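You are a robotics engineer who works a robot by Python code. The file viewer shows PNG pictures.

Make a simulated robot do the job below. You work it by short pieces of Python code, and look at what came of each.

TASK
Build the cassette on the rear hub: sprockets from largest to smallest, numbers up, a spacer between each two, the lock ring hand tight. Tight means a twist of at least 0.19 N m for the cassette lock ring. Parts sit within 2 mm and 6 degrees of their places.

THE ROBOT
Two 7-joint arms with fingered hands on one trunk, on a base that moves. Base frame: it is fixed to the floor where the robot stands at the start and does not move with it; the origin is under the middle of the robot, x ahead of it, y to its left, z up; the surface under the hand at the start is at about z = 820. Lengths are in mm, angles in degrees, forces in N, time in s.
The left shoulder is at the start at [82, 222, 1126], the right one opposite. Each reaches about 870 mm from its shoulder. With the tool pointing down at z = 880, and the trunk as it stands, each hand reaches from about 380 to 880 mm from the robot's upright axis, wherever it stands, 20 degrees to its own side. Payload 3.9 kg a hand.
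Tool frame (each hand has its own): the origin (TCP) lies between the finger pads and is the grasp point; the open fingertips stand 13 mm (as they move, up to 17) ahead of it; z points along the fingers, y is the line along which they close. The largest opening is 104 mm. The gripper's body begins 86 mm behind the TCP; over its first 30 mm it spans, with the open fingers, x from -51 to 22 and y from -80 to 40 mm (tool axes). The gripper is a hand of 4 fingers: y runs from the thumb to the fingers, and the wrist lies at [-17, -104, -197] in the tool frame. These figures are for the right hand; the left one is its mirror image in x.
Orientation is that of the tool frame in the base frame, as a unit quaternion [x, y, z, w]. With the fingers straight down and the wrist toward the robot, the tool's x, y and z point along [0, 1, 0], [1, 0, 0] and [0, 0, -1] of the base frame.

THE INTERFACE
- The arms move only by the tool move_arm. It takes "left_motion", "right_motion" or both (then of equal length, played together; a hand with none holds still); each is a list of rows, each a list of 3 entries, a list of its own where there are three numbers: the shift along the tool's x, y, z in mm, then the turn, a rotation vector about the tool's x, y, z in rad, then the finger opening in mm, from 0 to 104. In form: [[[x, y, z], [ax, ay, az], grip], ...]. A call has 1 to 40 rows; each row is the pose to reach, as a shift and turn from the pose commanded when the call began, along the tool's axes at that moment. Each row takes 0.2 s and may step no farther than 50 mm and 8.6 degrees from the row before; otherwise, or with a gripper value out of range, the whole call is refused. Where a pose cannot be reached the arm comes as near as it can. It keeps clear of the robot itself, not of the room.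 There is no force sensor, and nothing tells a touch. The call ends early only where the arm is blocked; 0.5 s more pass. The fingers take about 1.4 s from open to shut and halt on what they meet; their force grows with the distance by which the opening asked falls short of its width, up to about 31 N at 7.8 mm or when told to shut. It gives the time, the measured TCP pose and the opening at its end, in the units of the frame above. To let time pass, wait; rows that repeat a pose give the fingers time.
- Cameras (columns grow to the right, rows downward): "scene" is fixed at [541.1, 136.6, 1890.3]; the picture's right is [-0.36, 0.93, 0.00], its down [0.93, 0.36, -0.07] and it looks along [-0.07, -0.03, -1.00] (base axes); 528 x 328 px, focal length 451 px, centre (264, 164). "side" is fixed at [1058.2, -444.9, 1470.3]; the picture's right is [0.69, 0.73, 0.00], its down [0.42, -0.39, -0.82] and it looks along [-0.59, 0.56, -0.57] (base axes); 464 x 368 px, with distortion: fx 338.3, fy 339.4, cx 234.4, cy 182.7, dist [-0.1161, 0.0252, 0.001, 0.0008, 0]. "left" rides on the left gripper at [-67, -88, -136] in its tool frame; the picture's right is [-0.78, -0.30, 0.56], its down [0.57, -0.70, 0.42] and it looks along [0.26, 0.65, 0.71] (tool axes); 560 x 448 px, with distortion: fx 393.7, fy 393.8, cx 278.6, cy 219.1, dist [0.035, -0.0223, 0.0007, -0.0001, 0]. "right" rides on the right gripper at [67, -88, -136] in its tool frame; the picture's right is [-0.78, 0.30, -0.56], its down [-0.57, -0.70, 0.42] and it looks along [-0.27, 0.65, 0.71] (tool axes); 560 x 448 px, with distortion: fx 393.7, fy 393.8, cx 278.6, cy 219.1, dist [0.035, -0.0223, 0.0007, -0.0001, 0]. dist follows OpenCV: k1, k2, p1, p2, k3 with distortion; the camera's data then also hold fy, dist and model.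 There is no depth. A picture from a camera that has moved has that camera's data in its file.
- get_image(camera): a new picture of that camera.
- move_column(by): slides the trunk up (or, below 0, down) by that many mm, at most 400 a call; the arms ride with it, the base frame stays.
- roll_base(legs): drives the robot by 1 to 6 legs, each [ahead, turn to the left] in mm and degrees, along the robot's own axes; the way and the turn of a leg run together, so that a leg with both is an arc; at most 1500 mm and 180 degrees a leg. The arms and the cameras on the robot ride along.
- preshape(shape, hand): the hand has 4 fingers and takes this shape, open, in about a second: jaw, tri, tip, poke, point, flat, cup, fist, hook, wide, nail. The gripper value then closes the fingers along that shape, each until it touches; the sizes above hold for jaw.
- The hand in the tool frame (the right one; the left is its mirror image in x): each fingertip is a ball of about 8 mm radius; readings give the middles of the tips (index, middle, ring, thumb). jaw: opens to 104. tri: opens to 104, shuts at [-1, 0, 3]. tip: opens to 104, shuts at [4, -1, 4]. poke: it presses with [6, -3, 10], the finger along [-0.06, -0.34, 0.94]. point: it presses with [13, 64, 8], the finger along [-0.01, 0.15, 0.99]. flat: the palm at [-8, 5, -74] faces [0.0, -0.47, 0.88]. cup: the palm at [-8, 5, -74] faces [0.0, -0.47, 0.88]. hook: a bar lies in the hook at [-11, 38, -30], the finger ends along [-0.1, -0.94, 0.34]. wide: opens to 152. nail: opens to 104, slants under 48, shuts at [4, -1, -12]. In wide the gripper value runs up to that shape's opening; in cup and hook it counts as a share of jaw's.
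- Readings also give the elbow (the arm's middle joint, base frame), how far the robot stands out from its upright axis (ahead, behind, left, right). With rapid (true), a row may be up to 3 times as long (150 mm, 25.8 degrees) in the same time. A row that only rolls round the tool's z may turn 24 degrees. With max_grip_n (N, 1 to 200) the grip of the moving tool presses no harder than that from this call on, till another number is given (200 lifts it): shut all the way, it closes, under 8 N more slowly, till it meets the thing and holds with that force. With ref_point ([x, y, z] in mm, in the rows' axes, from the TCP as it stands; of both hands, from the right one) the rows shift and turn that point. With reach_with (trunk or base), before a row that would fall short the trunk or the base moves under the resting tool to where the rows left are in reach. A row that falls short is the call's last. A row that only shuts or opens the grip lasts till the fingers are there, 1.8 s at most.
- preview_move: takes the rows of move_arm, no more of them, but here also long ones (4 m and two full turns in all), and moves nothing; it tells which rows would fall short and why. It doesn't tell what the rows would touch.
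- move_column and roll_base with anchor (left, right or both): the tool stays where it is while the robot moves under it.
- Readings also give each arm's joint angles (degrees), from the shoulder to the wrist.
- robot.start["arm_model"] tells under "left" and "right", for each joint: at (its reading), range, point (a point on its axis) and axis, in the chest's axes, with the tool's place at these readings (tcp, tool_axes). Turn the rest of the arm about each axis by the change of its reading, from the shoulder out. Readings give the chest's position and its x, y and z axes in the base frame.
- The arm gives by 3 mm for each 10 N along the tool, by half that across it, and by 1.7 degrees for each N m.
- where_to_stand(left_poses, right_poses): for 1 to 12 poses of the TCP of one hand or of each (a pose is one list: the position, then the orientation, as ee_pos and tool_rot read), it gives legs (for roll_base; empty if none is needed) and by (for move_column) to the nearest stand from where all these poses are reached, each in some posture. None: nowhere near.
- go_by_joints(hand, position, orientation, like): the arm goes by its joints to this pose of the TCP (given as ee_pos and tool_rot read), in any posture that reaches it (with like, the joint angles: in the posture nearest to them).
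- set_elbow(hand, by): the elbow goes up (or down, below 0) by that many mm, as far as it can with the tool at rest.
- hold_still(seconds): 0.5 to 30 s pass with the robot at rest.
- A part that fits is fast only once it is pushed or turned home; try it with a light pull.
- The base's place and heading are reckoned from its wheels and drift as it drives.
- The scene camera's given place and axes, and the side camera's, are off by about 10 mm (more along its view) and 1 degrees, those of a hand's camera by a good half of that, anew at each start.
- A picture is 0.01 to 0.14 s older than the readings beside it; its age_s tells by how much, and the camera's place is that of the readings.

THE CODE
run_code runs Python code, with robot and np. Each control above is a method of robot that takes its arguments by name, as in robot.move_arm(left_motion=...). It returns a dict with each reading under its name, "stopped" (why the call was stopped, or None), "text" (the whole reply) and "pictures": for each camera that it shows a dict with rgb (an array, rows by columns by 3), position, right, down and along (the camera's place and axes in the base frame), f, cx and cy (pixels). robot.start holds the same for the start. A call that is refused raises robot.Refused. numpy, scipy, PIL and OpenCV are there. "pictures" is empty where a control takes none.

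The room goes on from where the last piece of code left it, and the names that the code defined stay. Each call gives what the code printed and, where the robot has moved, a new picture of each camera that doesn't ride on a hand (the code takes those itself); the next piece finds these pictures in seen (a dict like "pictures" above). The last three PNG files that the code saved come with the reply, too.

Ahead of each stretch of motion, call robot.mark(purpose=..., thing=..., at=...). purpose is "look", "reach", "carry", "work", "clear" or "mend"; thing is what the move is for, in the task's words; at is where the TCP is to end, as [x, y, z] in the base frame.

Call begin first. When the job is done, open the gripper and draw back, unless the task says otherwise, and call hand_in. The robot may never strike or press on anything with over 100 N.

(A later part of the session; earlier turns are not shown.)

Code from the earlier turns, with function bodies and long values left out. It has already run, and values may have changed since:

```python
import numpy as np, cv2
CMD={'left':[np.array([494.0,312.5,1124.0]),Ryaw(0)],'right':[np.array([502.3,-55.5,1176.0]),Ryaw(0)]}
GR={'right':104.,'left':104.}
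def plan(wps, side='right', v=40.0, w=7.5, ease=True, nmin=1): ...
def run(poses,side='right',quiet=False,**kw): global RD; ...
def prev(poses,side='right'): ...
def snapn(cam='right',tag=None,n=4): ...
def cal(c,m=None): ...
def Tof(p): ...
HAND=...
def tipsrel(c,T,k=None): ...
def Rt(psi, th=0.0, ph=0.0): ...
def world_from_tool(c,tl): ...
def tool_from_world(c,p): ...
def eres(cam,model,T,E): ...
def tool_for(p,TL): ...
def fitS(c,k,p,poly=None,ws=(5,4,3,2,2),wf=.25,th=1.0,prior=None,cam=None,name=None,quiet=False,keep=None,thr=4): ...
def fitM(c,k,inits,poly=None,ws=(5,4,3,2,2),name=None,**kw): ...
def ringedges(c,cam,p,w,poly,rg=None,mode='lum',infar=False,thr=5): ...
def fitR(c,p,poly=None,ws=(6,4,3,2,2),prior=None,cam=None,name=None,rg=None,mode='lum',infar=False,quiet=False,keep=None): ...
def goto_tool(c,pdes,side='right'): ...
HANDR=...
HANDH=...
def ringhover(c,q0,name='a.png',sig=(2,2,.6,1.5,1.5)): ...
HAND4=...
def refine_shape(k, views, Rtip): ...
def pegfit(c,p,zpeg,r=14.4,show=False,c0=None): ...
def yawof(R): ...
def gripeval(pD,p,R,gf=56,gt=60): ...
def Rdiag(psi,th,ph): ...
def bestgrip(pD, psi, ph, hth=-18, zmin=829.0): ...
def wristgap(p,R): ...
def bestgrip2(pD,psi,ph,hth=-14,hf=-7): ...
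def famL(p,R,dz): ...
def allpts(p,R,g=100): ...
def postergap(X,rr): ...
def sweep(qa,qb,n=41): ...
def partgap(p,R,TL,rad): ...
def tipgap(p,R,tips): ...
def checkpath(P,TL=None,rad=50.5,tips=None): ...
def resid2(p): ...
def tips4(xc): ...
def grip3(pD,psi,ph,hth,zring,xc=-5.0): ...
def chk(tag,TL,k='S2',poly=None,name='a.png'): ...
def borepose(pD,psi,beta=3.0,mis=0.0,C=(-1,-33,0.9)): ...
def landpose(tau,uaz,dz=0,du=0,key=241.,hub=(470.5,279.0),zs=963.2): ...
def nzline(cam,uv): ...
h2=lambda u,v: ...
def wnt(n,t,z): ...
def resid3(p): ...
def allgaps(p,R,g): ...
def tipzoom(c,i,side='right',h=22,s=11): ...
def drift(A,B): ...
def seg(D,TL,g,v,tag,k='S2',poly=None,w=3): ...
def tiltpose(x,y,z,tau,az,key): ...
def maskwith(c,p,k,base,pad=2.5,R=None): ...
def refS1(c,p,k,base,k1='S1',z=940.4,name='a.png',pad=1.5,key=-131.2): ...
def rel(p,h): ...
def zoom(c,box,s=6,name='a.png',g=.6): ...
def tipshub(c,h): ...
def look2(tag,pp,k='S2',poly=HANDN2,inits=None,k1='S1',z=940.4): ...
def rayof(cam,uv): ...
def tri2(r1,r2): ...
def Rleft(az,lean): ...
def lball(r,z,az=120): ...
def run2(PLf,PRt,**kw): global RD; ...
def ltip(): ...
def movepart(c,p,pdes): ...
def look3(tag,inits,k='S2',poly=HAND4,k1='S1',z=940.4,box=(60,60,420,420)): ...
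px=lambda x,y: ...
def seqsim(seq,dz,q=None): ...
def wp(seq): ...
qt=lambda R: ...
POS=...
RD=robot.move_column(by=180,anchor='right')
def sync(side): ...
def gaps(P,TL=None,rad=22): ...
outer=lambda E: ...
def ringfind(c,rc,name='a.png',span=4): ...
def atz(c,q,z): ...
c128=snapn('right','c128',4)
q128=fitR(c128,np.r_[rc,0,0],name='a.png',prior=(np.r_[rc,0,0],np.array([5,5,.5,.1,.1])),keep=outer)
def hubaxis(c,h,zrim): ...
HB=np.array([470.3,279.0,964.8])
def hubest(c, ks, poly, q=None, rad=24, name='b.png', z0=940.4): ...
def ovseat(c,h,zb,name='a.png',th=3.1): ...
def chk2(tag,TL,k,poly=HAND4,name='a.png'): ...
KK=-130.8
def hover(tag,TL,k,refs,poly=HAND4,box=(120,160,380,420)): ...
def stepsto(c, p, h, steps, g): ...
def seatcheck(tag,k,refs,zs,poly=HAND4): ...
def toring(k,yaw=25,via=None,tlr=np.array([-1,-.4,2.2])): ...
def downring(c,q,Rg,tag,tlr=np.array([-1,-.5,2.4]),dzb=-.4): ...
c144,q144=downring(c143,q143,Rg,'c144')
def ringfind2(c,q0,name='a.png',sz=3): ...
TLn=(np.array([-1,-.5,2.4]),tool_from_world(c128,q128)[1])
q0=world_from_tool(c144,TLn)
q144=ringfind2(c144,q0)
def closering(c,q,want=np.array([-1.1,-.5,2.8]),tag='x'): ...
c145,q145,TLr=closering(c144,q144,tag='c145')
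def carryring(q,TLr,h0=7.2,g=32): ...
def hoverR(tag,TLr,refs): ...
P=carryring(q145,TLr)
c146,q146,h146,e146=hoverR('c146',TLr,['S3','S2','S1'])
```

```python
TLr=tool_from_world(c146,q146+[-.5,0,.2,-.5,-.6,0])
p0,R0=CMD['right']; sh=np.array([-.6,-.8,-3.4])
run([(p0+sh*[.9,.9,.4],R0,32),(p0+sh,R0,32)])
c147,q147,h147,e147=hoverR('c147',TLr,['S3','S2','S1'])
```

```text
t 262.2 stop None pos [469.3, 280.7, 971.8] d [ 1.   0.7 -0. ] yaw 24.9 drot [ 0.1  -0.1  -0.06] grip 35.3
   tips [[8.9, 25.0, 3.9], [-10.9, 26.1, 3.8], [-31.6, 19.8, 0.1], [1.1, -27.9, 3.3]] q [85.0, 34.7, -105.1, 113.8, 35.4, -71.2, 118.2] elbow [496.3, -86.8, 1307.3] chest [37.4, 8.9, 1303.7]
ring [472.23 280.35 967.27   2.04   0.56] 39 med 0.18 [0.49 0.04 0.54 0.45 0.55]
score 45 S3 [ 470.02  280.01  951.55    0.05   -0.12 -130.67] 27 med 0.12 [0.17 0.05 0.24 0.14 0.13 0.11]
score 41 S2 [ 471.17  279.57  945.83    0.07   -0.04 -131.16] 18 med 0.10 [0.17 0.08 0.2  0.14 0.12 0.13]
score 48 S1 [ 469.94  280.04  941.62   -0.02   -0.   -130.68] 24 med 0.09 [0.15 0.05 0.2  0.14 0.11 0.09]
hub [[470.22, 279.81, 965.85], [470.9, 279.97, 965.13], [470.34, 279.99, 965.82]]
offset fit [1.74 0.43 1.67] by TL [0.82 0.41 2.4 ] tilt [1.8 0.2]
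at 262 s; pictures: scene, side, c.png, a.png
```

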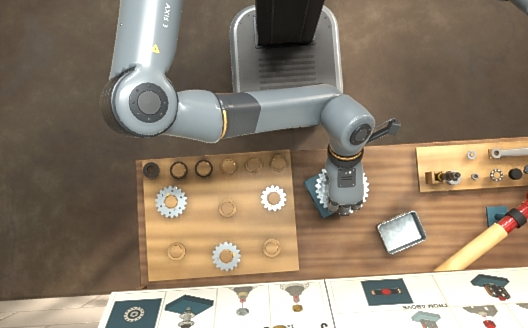

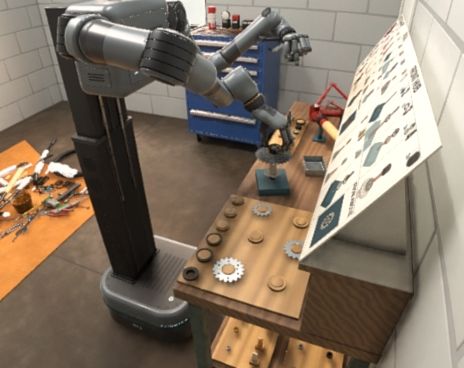

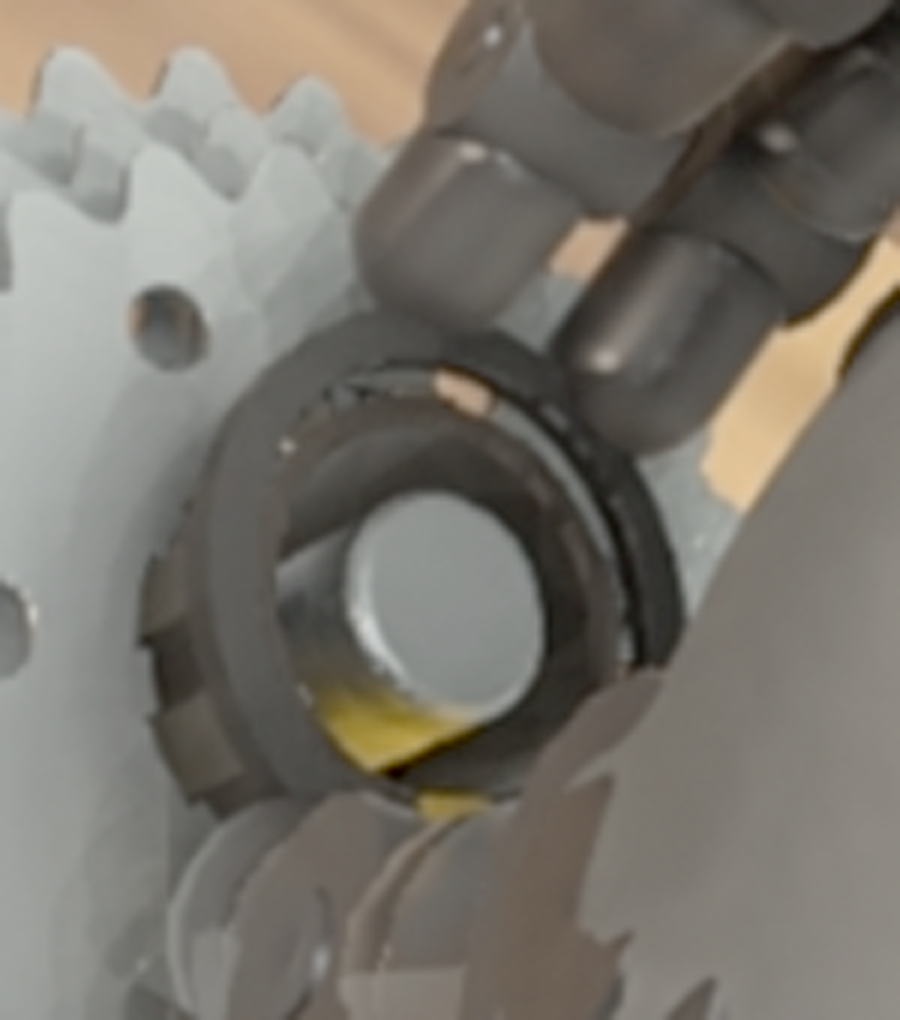

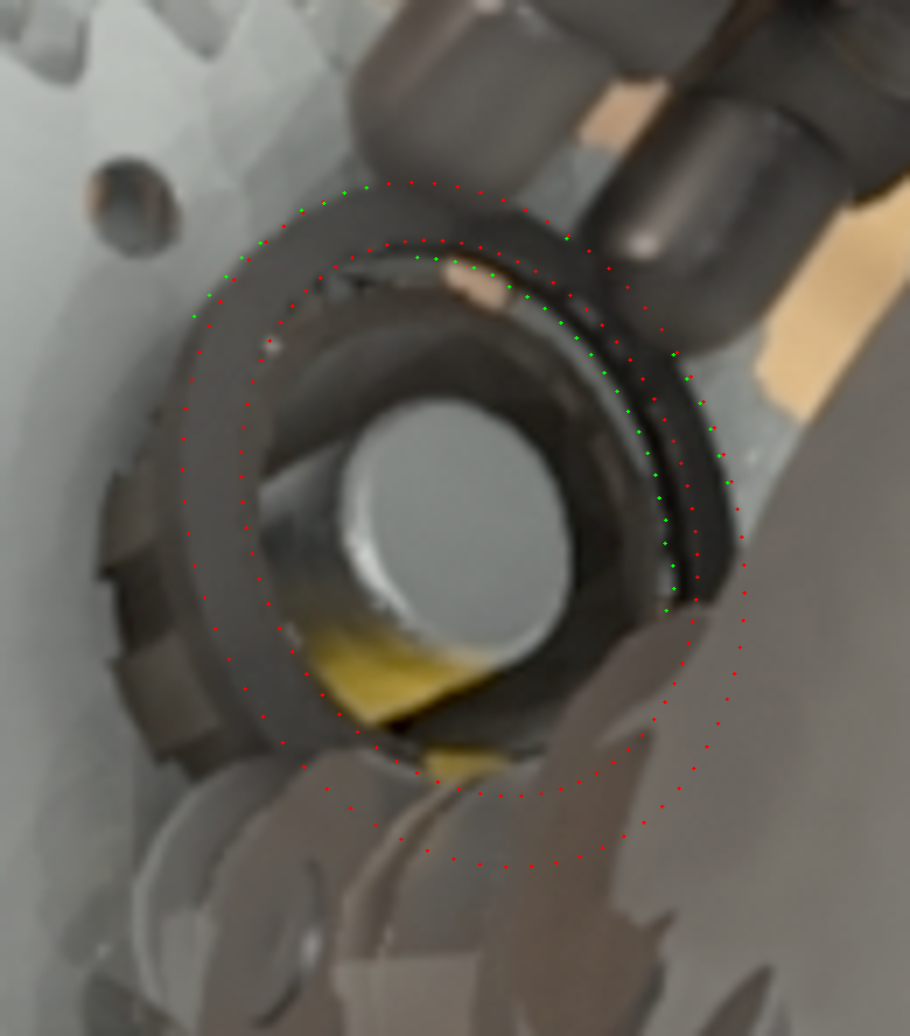

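```python
p0,R0=CMD['right']; sh=np.array([-.85,-.3,0])
run([(p0+sh+[0,0,-dz],R0,32) for dz in (0.1,1.8,4.5)])
c148,q148,h148,e148=hoverR('c148',TLr,['S3','S2','S1'])
```

```text
t 263.4 stop None pos [467.8, 279.7, 967.0] d [ 0.3  0.  -0.3] yaw 24.9 drot [ 0.1  -0.1  -0.06] grip 35.1
   tips [[8.9, 25.0, 3.9], [-11.1, 27.2, 4.4], [-31.6, 19.8, 0.1], [1.1, -27.9, 3.3]] q [85.0, 34.4, -105.7, 113.6, 35.0, -70.9, 118.8] elbow [496.9, -81.1, 1304.8] chest [37.3, 8.8, 1303.8]
ring [470.02 278.35 963.25   2.36   0.73] 17 med 0.09 [0.5  0.04 0.56 0.58 0.67]
score 41 S3 [ 469.57  278.19  950.75    0.06   -0.14 -130.67] 27 med 0.13 [0.18 0.05 0.25 0.14 0.13 0.12]
score 43 S2 [ 470.77  277.81  944.91    0.08   -0.17 -131.2 ] 18 med 0.19 [0.18 0.07 0.23 0.14 0.13 0.13]
score 51 S1 [ 469.59  278.27  940.7     0.01   -0.04 -130.58] 23 med 0.10 [0.14 0.06 0.2  0.14 0.11 0.09]
hub [[469.77, 277.99, 965.05], [470.5, 278.21, 964.21], [469.99, 278.22, 964.9]]
offset fit [-0.07  0.21 -1.47] by TL [-0.37  0.16 -1.36] tilt [1.8 0.1]
at 263 s; pictures: scene, side, c.png, a.png
```

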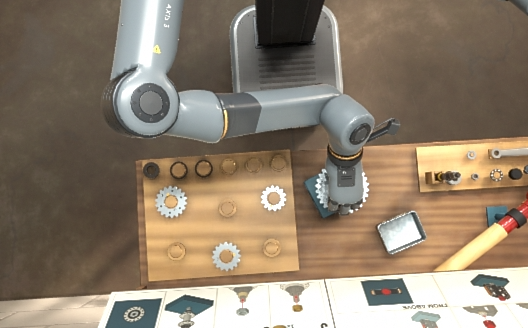

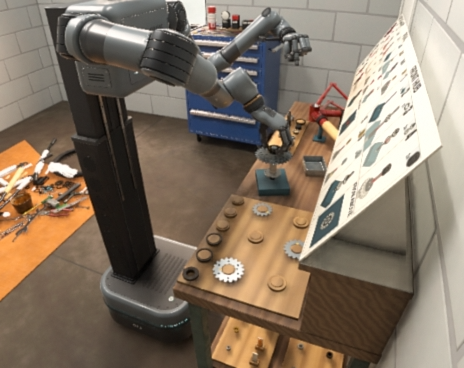

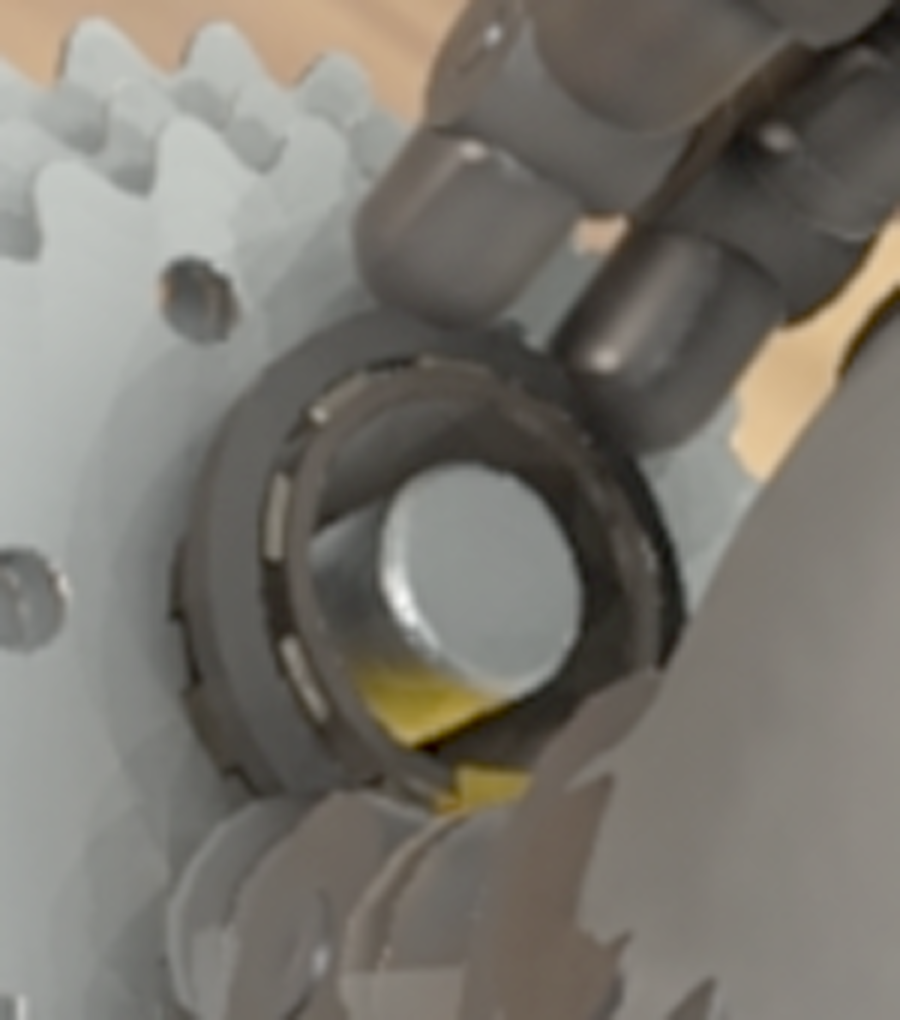

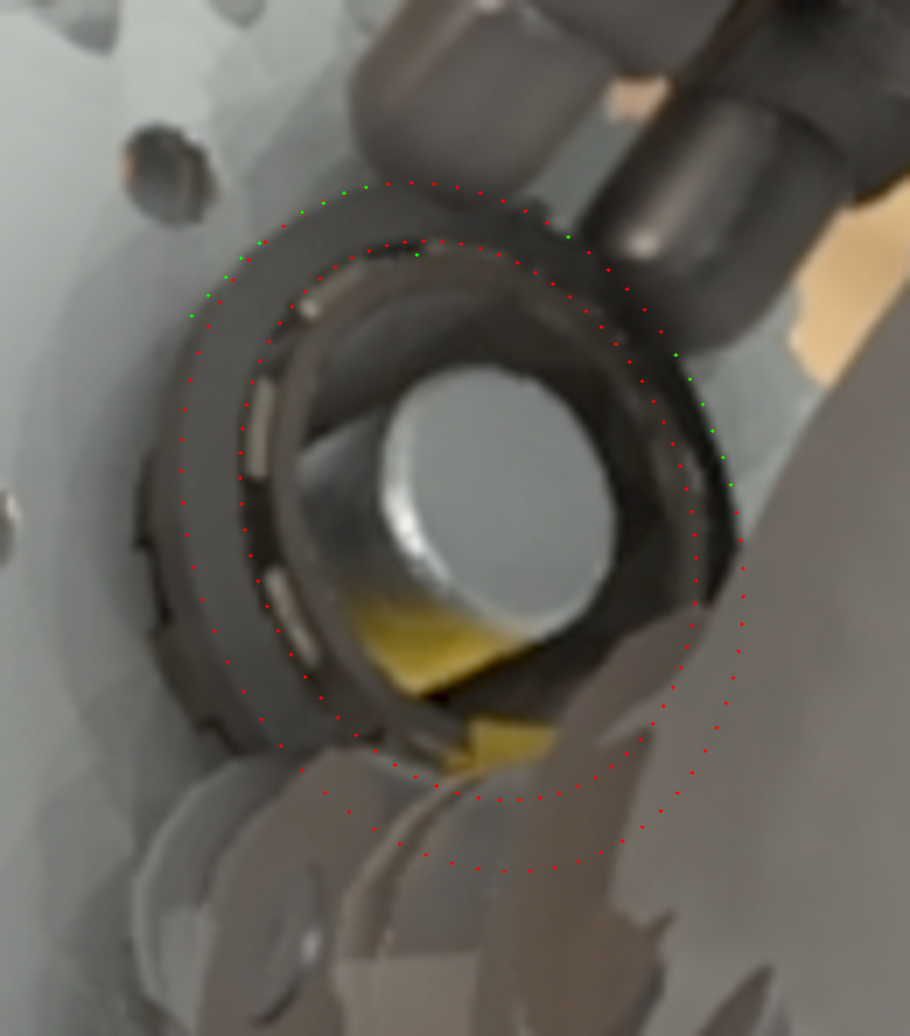

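```python
p0,R0=CMD['right']; p1=p0+[0.1,-.1,-2.4]
run([(p1,R0,32)],quiet=True)
robot.mark(purpose='clear',thing='spacer',at=[float(p1[0]),float(p1[1]),990])
run([(p1,R0,58)])
c149=snapn('right','c149',5); h149,o=hubest(c149,['S3','S2','S1'],HANDH,np.r_[HB[:2],954,0,0,0],name=None)
ovseat(c149,h149,h149[2]-24.2+9.9)
```

```text
t 265.8 stop None pos [468.5, 280.1, 965.0] d [0.9 0.5 0.1] yaw 24.9 drot [ 0.1  -0.1  -0.06] grip 57.5
   tips [[10.3, 37.2, 4.0], [-11.1, 37.4, 4.4], [-32.7, 37.2, -0.9], [0.2, -37.8, 2.9]] q [84.7, 34.2, -105.9, 113.2, 34.8, -70.8, 118.8] elbow [498.6, -84.5, 1304.7] chest [37.3, 8.9, 1303.8]
score 40 S3 [ 470.29  279.16  951.66    0.03   -0.07 -130.56] 24 med 0.14 [0.19 0.06 0.26 0.14 0.13 0.13]
score 42 S2 [ 471.26  278.82  946.19    0.03   -0.07 -131.16] 18 med 0.09 [0.17 0.07 0.21 0.14 0.12 0.13]
score 49 S1 [ 470.21  279.23  941.64   -0.02    0.05 -130.61] 23 med 0.11 [0.15 0.06 0.2  0.14 0.11 0.09]
hub [[470.49, 278.96, 965.96], [470.99, 279.22, 965.49], [470.61, 279.18, 965.84]]
at 266 s; pictures: scene, side, a.png
```

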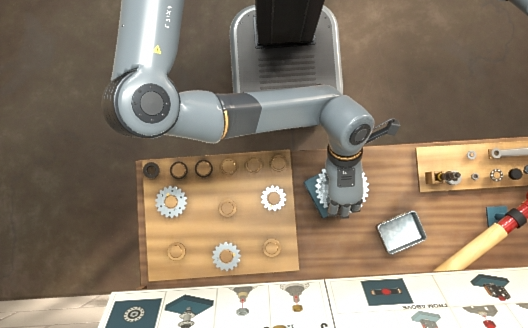

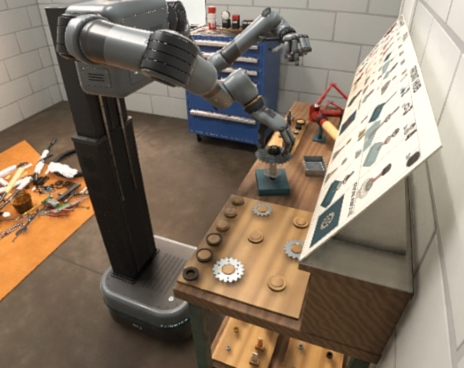

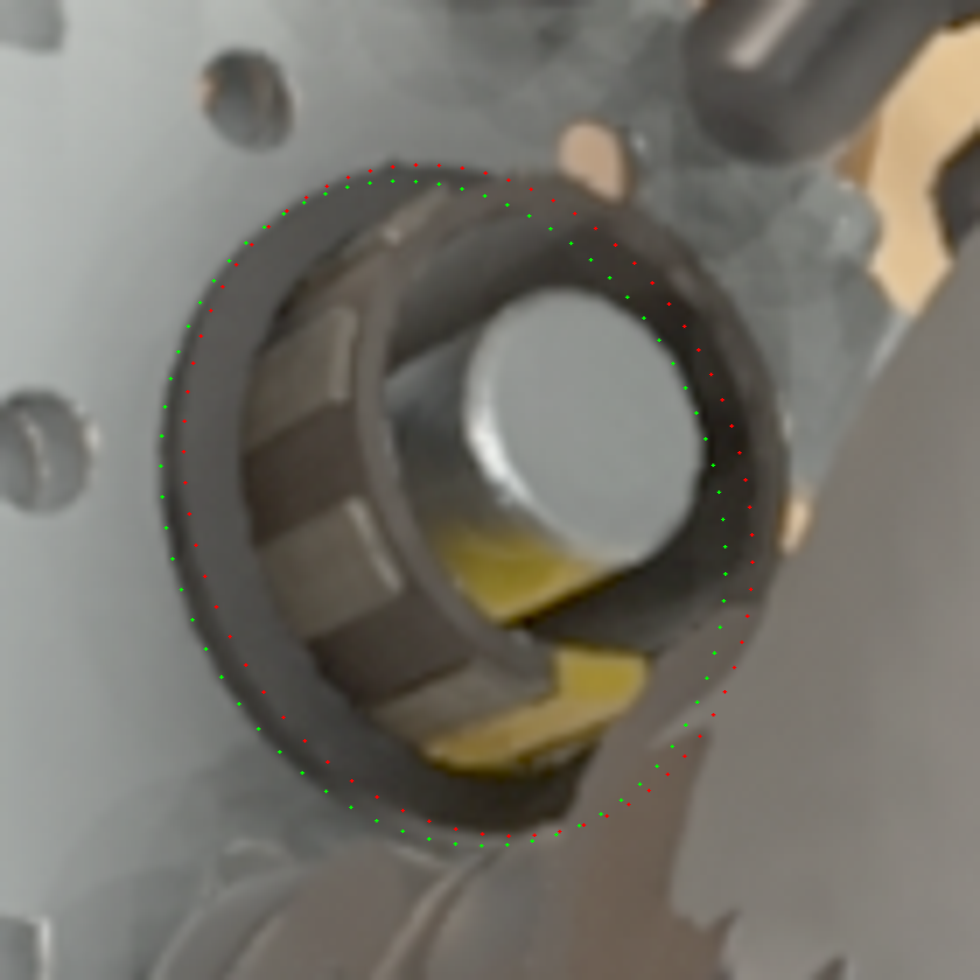

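```python
def tospr(k,p,yaw,g,name,th=.9,vias=None):
    p0,R0=CMD['right']; y0=yawof(R0); Rg=Rt(yaw,th); hov=p[:3]-Rg@np.array([-.5,-.3,2.3])+[0,0,20]; g0=GR['right']
    robot.mark(purpose='reach',thing=name,at=list((hov-[0,0,20]).round()))
    m=lambda f:y0+(yaw-y0)*f
    P=plan([(np.r_[p0[:2]+[0,-2],991],Rt(m(.03),1),g0),(np.r_[p0[:2]*.68+hov[:2]*.32,992],Rt(m(.4),1),g0*.6+g*.4),(np.r_[p0[:2]*.12+hov[:2]*.88,915],Rt(m(.92),1),g),(hov,Rg,g)],v=36,w=6.5)
    gaps(P); print(prev(P)[:150].split('\n')[0]); return P,Rg
S4p=np.r_[POS['S4'][:2]+[-.5,0],839.7,0,0,-133.6]
P,Rg=tospr('S4',S4p,36,88,'18T sprocket'); run(P)
c150=snapn('right','c150',5); zoom(c150,(0,0,560,448),2,'a.png',.75)
p150=fitM(c150,'S4',[S4p+[dx,dy,0,0,0,dk] for dx,dy in ((0,0),(2,0),(-2,0),(0,2),(0,-2)) for dk in (-2,2)],poly=HAND)
p150,=refine_shape('S4',[(c150,p150,HAND)],38.37)
p150=fitS(c150,'S4',p150,poly=HAND,name='b.png',prior=(np.r_[p150[:3],0,0,p150[5]],np.array([9,9,9,.15,.15,9]))); tipsrel(c150,Tof(p150)); print('peg',pegfit(c150,p150,p150[2]+.4))
```

```text
rows 16 min gaps hand/body/wrist/cam/poster/part [ 19. 106. 100. 162. 111.  99.] from row 3 [ 23. 112. 108. 162. 111.  99.]
every row is in reach
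t 269.4 stop None pos [649.1, -77.4, 862.0] d [ 2.2 -1.6 -0. ] yaw 36.1 drot [0.18 0.11 0.1 ] grip 89.8
   tips [[11.1, 50.8, 4.8], [-11.2, 50.6, 4.9], [-34.0, 51.8, 1.1], [0.1, -52.7, 2.6]] q [55.5, 84.5, -107.8, 101.5, -13.1, -13.8, 111.7] elbow [428.6, -346.2, 1304.5] chest [37.9, 8.3, 1303.3]
score 83 S4 [ 648.74  -75.93  840.86   -0.29   -0.09 -133.36] 73 med 0.26 [0.16 0.03 0.22 0.16 0.13 0.06]
S4 [38.37  5.47 26.25  2.43  0.03] [ 0.373  0.142  0.404 21.621  2.984] med 0.06
   [ 649.07  -75.97  840.46    0.17   -0.08 -133.44]
S4 [ 649.04  -75.97  840.52    0.09   -0.05 -133.46] 71 med 0.08 [0.1  0.02 0.15 0.1  0.09 0.05]
   tip r 52.8 ang -178.7 h 17.3 
   tip r 52.9 ang 156.9 h 17.1 
   tip r 63.0 ang 136.5 h 20.9 
   tip r 51.8 ang -9.7 h 18.1 
   in tool [ 0.52 -1.15 21.36] axis [0.17 0.76] tool [650.06 -75.96 861.89]
peg [-0.05  0.4 ]
at 269 s; pictures: scene, side, a.png, b.png
```

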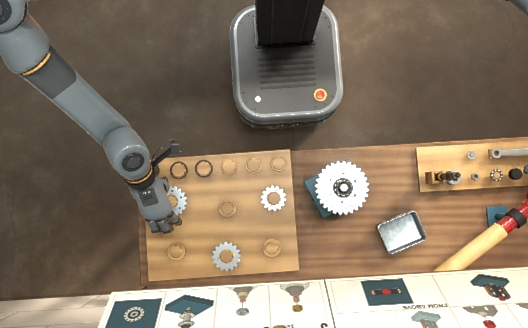

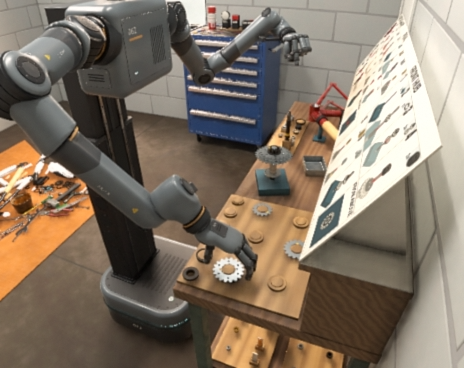

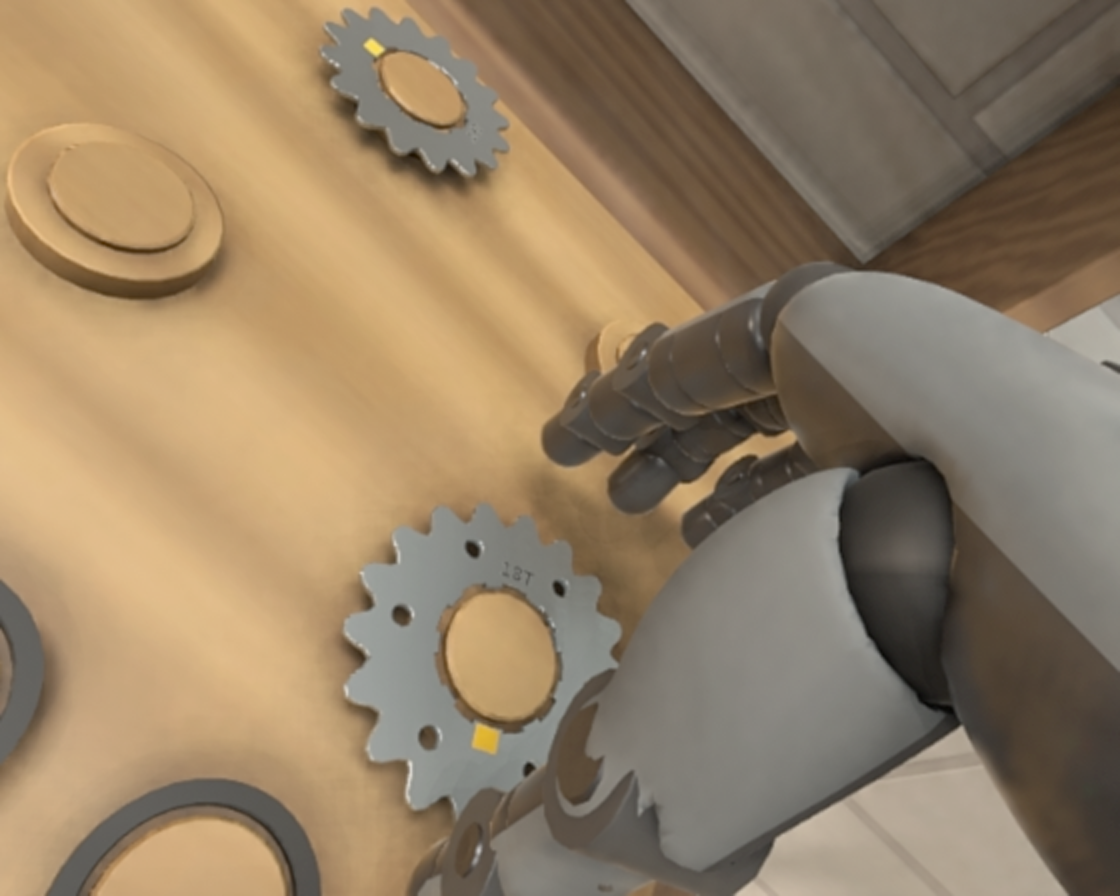

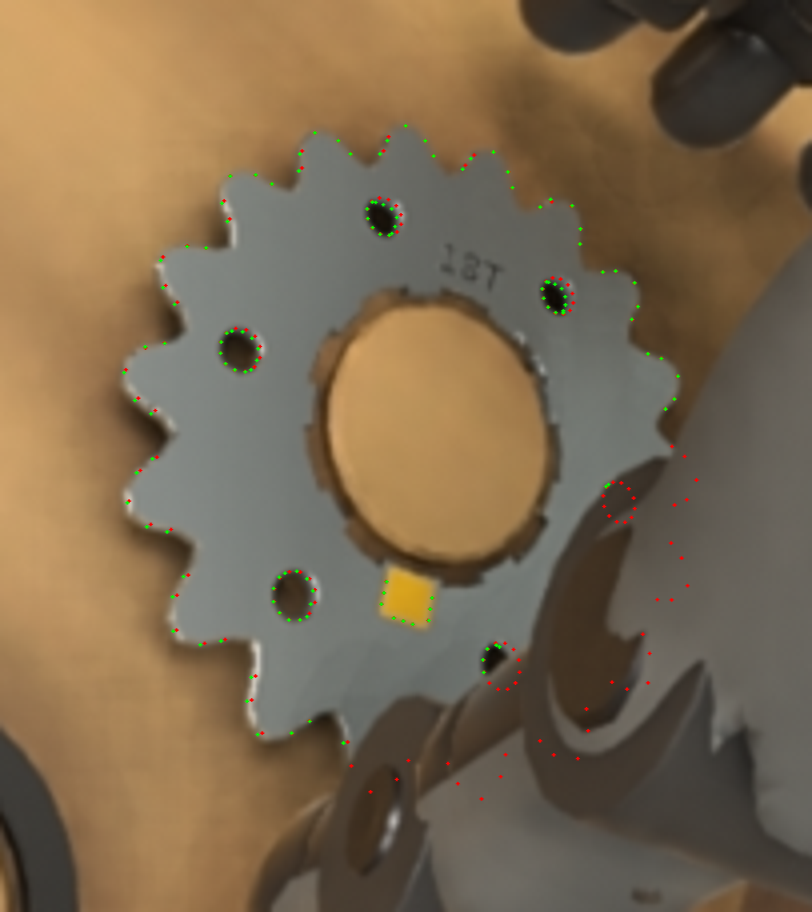

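```python
def downspr(c,p,k,Rg,g,tag,want=np.array([-1.1,.3,2.8])):
    tg=goto_tool(c,p[:3]-Rg@want); p0,R0=CMD['right']; print(tg.round(1))
    run([(p0*.55+tg*.45,Rg,g),(p0*.2+tg*.8,Rg,g-2),(tg,Rg,g-4)])
    c2=snapn('right',tag,4)
    p2=fitS(c2,k,p,poly=HAND4,name='a.png',ws=(7,5,3,2,2),prior=(np.r_[p[:3],0,0,p[5]],np.array([9,9,9,.15,.15,9]))); tipsrel(c2,Tof(p2)); return c2,p2
c151,p151=downspr(c150,p150,'S4',Rg,88,'c151')
```

```text
[645.  -75.2 843.4]
t 270.6 stop None pos [644.2, -74.7, 843.7] d [-0.8  0.5  0.3] yaw 36.1 drot [0.18 0.11 0.1 ] grip 87.2
   tips [[11.5, 49.0, 4.9], [-11.1, 49.9, 4.3], [-34.1, 49.2, 0.8], [0.0, -48.0, 3.8]] q [51.0, 82.1, -104.3, 98.8, -15.8, -14.0, 113.3] elbow [428.8, -345.6, 1288.7] chest [37.8, 8.5, 1303.3]
S4 [ 647.75  -76.25  840.8     0.05   -0.1  -133.87] 51 med 0.10 [0.14 0.03 0.19 0.11 0.1  0.06]
   tip r 51.1 ang -173.9 h -0.6 
   tip r 50.7 ang 160.5 h -0.0 
   tip r 58.5 ang 137.5 h 3.4 
   tip r 48.0 ang -12.9 h -0.7 
   in tool [-2.57 -0.1   3.67] axis [0.14 0.74] tool [646.27 -74.16 844.48]
at 271 s; pictures: scene, side, a.png
```

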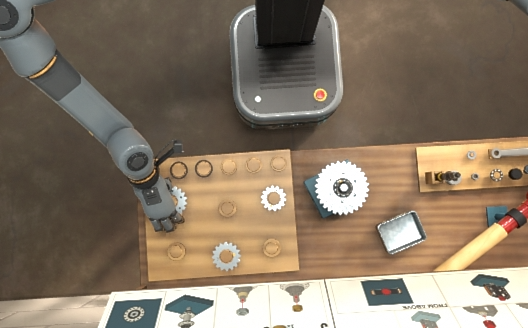

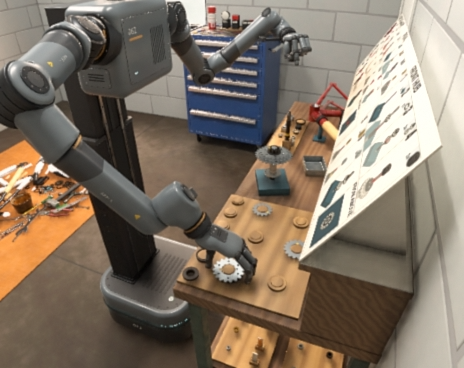

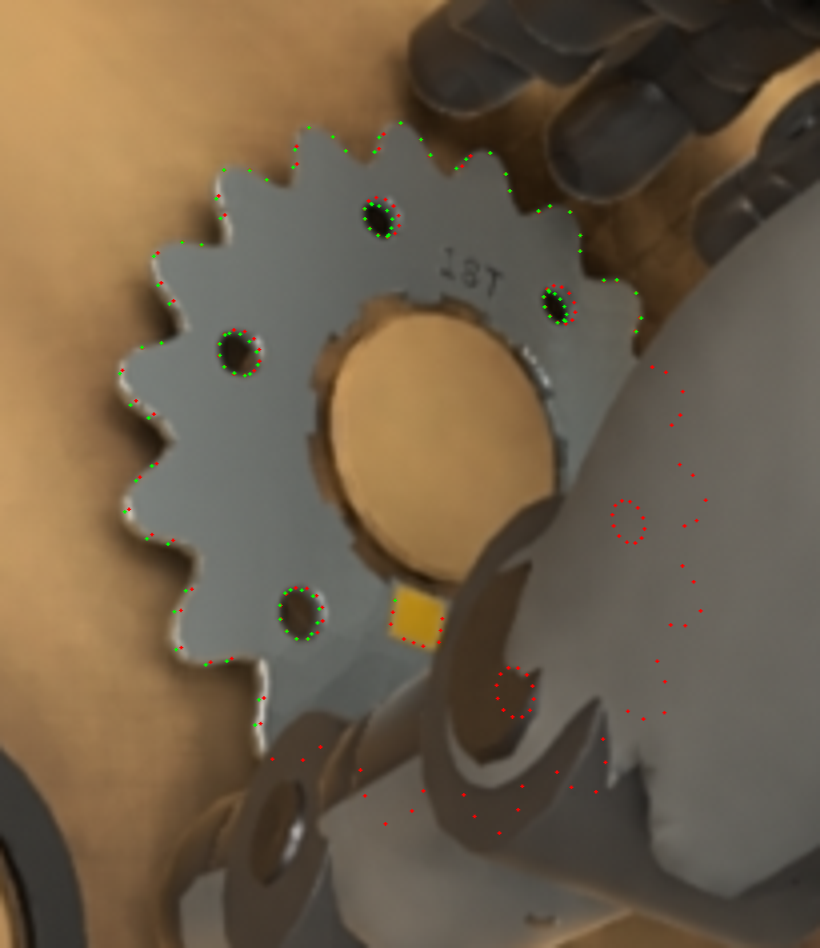

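```python
def closespr(c,p,k,g,tag,want=np.array([-1.3,.3,2.8]),F=7.5):
    tl=tool_from_world(c,p); p0,R0=CMD['right']; p1=p0+R0@(tl[0]-want)
    run([(p1,R0,GR['right']-4),(p1,R0,g)],max_grip_n=F)
    c2=snapn('right',tag,4)
    p2=fitS(c2,k,p,poly=HAND4,name='a.png',ws=(7,5,3,2,2)); tipsrel(c2,Tof(p2)); pg=pegfit(c2,p2,p2[2]+.4); print('peg',pg); return c2,p2,pg
c152,p152,pg=closespr(c151,p151,'S4',61,'c152')
```

```text
t 272.2 stop None pos [646.5, -75.0, 842.4] d [ 1.1  1.4 -0.1] yaw 36.1 drot [0.03 0.06 0.1 ] grip 70.8
   tips [[10.9, 41.6, 4.4], [-11.0, 44.7, 4.3], [-33.3, 38.2, 0.1], [0.3, -42.9, 2.9]] q [50.6, 82.0, -104.0, 98.5, -16.1, -13.9, 113.4] elbow [429.4, -343.8, 1287.2] chest [37.8, 8.6, 1303.3]
S4 [ 649.47  -76.83  838.41    0.74    0.79 -132.97] 47 med 0.11 [0.2  0.03 0.27 0.18 0.14 0.07]
   tip r 42.9 ang -171.7 h -1.0 
   tip r 44.4 ang 159.0 h -0.6 
   tip r 47.8 ang 130.2 h 3.8 
   tip r 44.1 ang -15.2 h -0.8 
   in tool [-3.14  1.06  2.89] axis [-0.83  0.95] tool [646.74 -74.96 841.3 ]
peg [-1.55  0.7 ]
at 272 s; pictures: scene, side, a.png
```

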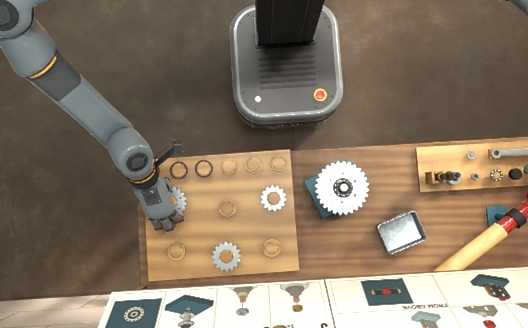

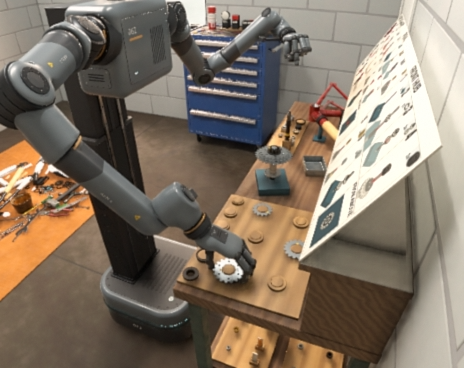

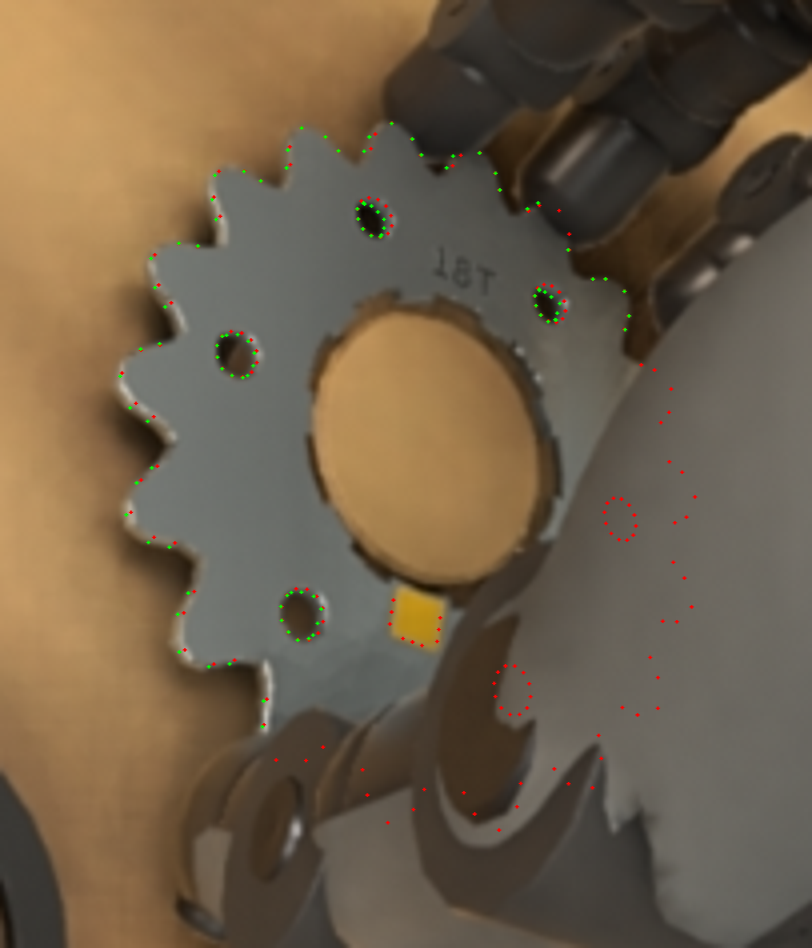

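```python
def liftspr(c,p,k,pg,g,tag,name,zh):
    TL=tool_from_world(c,p)
    robot.mark(purpose='carry',thing=name,at=[470,279,zh])
    p0,R0=CMD['right']; s=np.r_[pg*.65,0]
    run([(p0+s+[0,0,dz],R0,g) for dz in (.5,3,8,15,24,33)])
    return chk2(tag,TL,k)
c153,p153,TL=liftspr(c152,p152,'S4',pg,61,'c153','18T sprocket',963)
```

```text
t 273.9 stop None pos [645.1, -76.4, 875.0] d [ 0.7 -0.4 -0.5] yaw 36.1 drot [0.18 0.11 0.1 ] grip 70.5
   tips [[10.5, 43.1, 3.9], [-11.0, 44.7, 4.3], [-33.3, 38.2, 0.1], [0.3, -42.9, 2.9]] q [57.5, 86.6, -109.1, 104.8, -10.2, -14.9, 108.9] elbow [425.1, -352.4, 1316.2] chest [37.7, 8.6, 1303.3]
S4 [ 647.83  -76.89  870.67    2.72    2.64 -133.33] 46 med 0.12 [0.21 0.03 0.28 0.18 0.14 0.07]
   tip r 44.2 ang -172.8 h -0.6 
   tip r 44.4 ang 159.0 h 0.4 
   tip r 47.7 ang 130.4 h 5.8 
   tip r 44.1 ang -14.8 h -1.0 
   in tool [-2.97  1.05  3.16] axis [-3.63  1.34] tool [645.2  -75.14 873.82]
   drift [0.32 2.84]
at 274 s; pictures: scene, side, a.png
```

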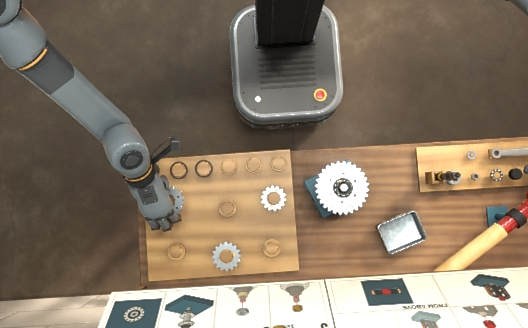

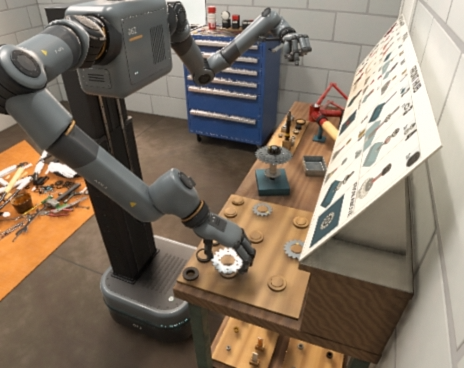

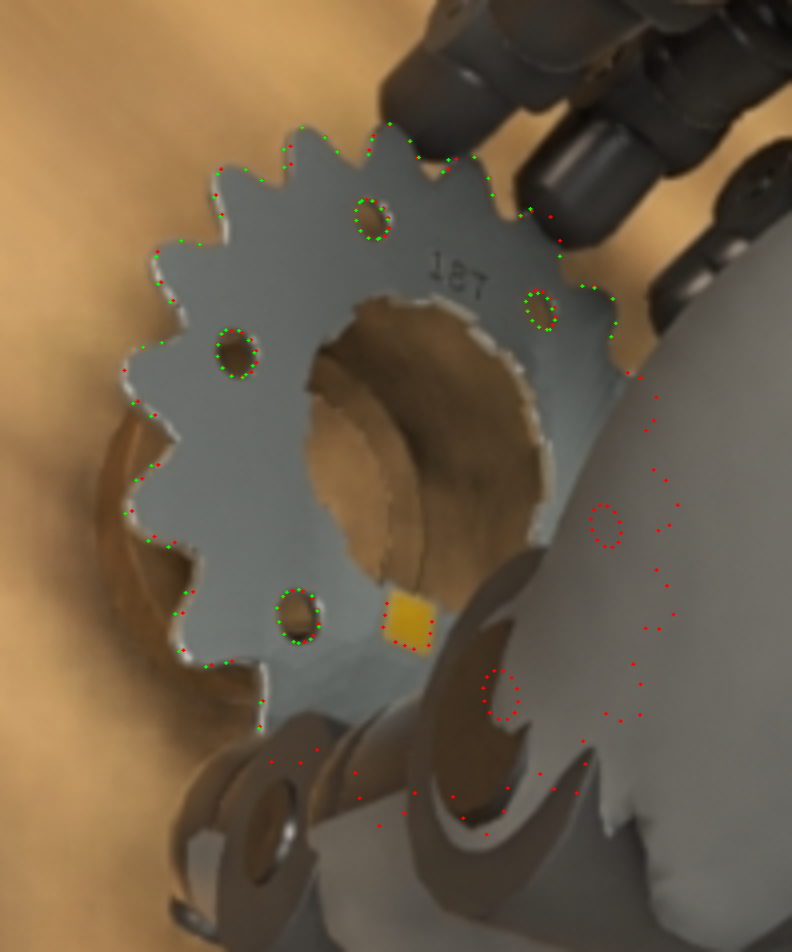

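```python
k0=p153[5]
D=[[640,-55,893,1.5,1.5,k0+.5],[612,5,915,0,0,k0+1]]
P=plan([(*tool_for(np.array(d,float),TL),61) for d in D],v=15,w=4.5)
gaps(P,TL,37); print(prev(P)[:60].split('\n')[0]); run(P)
c154,p154,TL=chk2('c154',TL,'S4')
```

```text
rows 8 min gaps hand/body/wrist/cam/poster/part [218. 221. 242. 217. 109. 214.] from row 3 [218. 221. 242. 217. 109. 214.]
every row is in reach
t 276.1 stop None pos [610.4, 7.0, 916.9] d [ 1.2  0.2 -1. ] yaw 37.0 drot [-0.06  0.23 -0.17] grip 70.5
   tips [[10.1, 42.3, 4.8], [-11.0, 44.7, 4.3], [-33.3, 38.2, 0.1], [-0.8, -42.3, 3.0]] q [73.5, 81.1, -118.8, 118.9, 5.3, -33.7, 99.5] elbow [449.8, -316.5, 1337.4] chest [38.3, 8.3, 1303.0]
S4 [ 612.95    6.22  912.99    0.26    0.71 -132.53] 46 med 0.14 [0.22 0.03 0.27 0.18 0.14 0.07]
   tip r 43.3 ang -173.3 h -1.5 
   tip r 44.4 ang 158.9 h 0.6 
   tip r 47.7 ang 130.4 h 6.2 
   tip r 43.4 ang -13.3 h -1.1 
   in tool [-2.88  1.03  3.16] axis [-4.12  1.48] tool [610.24   8.02 915.95]
   drift [0.09 0.52]
at 276 s; pictures: scene, side, a.png
```

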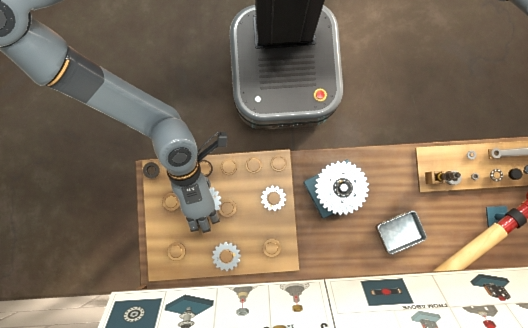

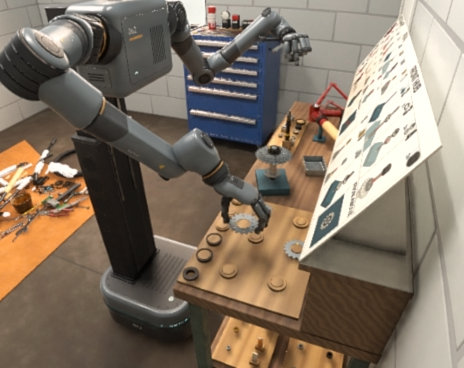

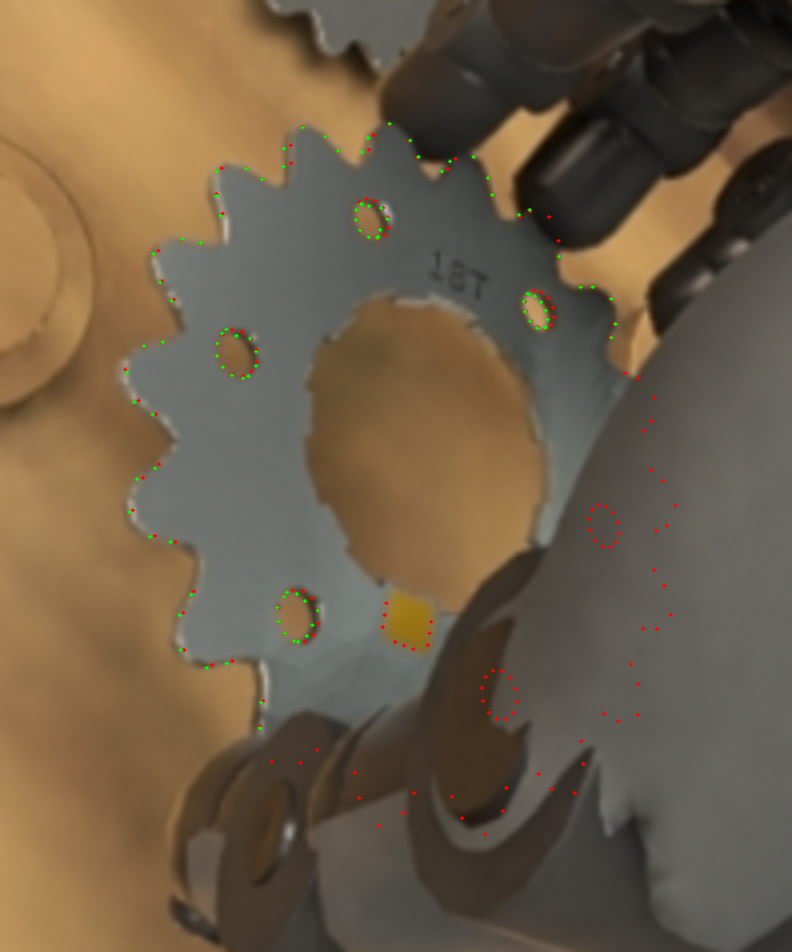

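```python
AZ=218.; uA=np.array([np.cos(np.radians(AZ)),np.sin(np.radians(AZ))])
pH=tiltpose(*(HB[:2]+.3*uA),HB[2]+6.3,3.2,AZ,KK)
D=[tiltpose(570,85,950,0,AZ,-132),tiltpose(515,185,984,1,AZ,-131.3),tiltpose(480,255,986,2.5,AZ,-131),pH+[0,-1,6,0,0,0],pH]
P=plan([(*tool_for(np.array(d,float),TL),61) for d in D],v=17,w=4.5)
gaps(P,TL,37); print(prev(P)[:60].split('\n')[0],min(round(tipgap(p,R,RD['right_fingertips'])) for p,R,_ in P)); print(np.abs(np.diff(np.array([p for p,_,_ in P]),axis=0)).max(0).round(1))
run(P)
c155,p155,h155,T2=hover('c155',TL,'S4',['S3','S2','S1'])
```

```text
rows 23 min gaps hand/body/wrist/cam/poster/part [ 16.  93.  88. 154. 111.   3.] from row 3 [ 16.  93.  88. 154. 111.   3.]
every row is in reach 19
[ 9.6 17.2  7.3]
t 281.1 stop None pos [467.5, 281.4, 972.8] d [ 0.4  0.9 -1.2] yaw 38.9 drot [-0.2  -0.12  0.19] grip 60.9
   tips [[9.5, 37.9, 3.8], [-10.6, 37.9, 3.9], [-33.3, 38.2, 0.1], [-1.0, -38.8, 2.6]] q [87.3, 35.4, -108.7, 115.2, 29.5, -67.2, 108.9] elbow [498.1, -84.9, 1317.2] chest [38.4, 7.4, 1303.0]
S4 [ 477.54  280.59  962.76   11.93   -6.29 -128.5 ] 22 med 0.24 [0.34 0.06 0.4  0.45 0.34 0.18]
   drift [ 9.44 10.86] in tool [-5.22  5.6  11.08]
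score 69 S3 [ 469.74  279.16  950.8     0.08   -0.05 -130.71] 22 med 0.12 [0.19 0.08 0.27 0.14 0.14 0.13]
score 51 S2 [ 470.38  278.99  946.07    0.05   -0.03 -131.02] 16 med 0.17 [0.19 0.12 0.22 0.13 0.13 0.16]
score 60 S1 [ 469.72  279.26  940.95    0.     -0.   -130.54] 23 med 0.09 [0.16 0.08 0.2  0.14 0.11 0.09]
hub [[469.94, 278.96, 965.1], [470.11, 279.39, 965.37], [470.12, 279.21, 965.15]]
rel [ 7.48  1.4  -2.45] tilt 13.5 az 242 along u -4.73 v -5.97 dkey 2.30
   by TL [1.62 0.4  4.87]
at 281 s; pictures: scene, side, c.png, a.png, b.png
```

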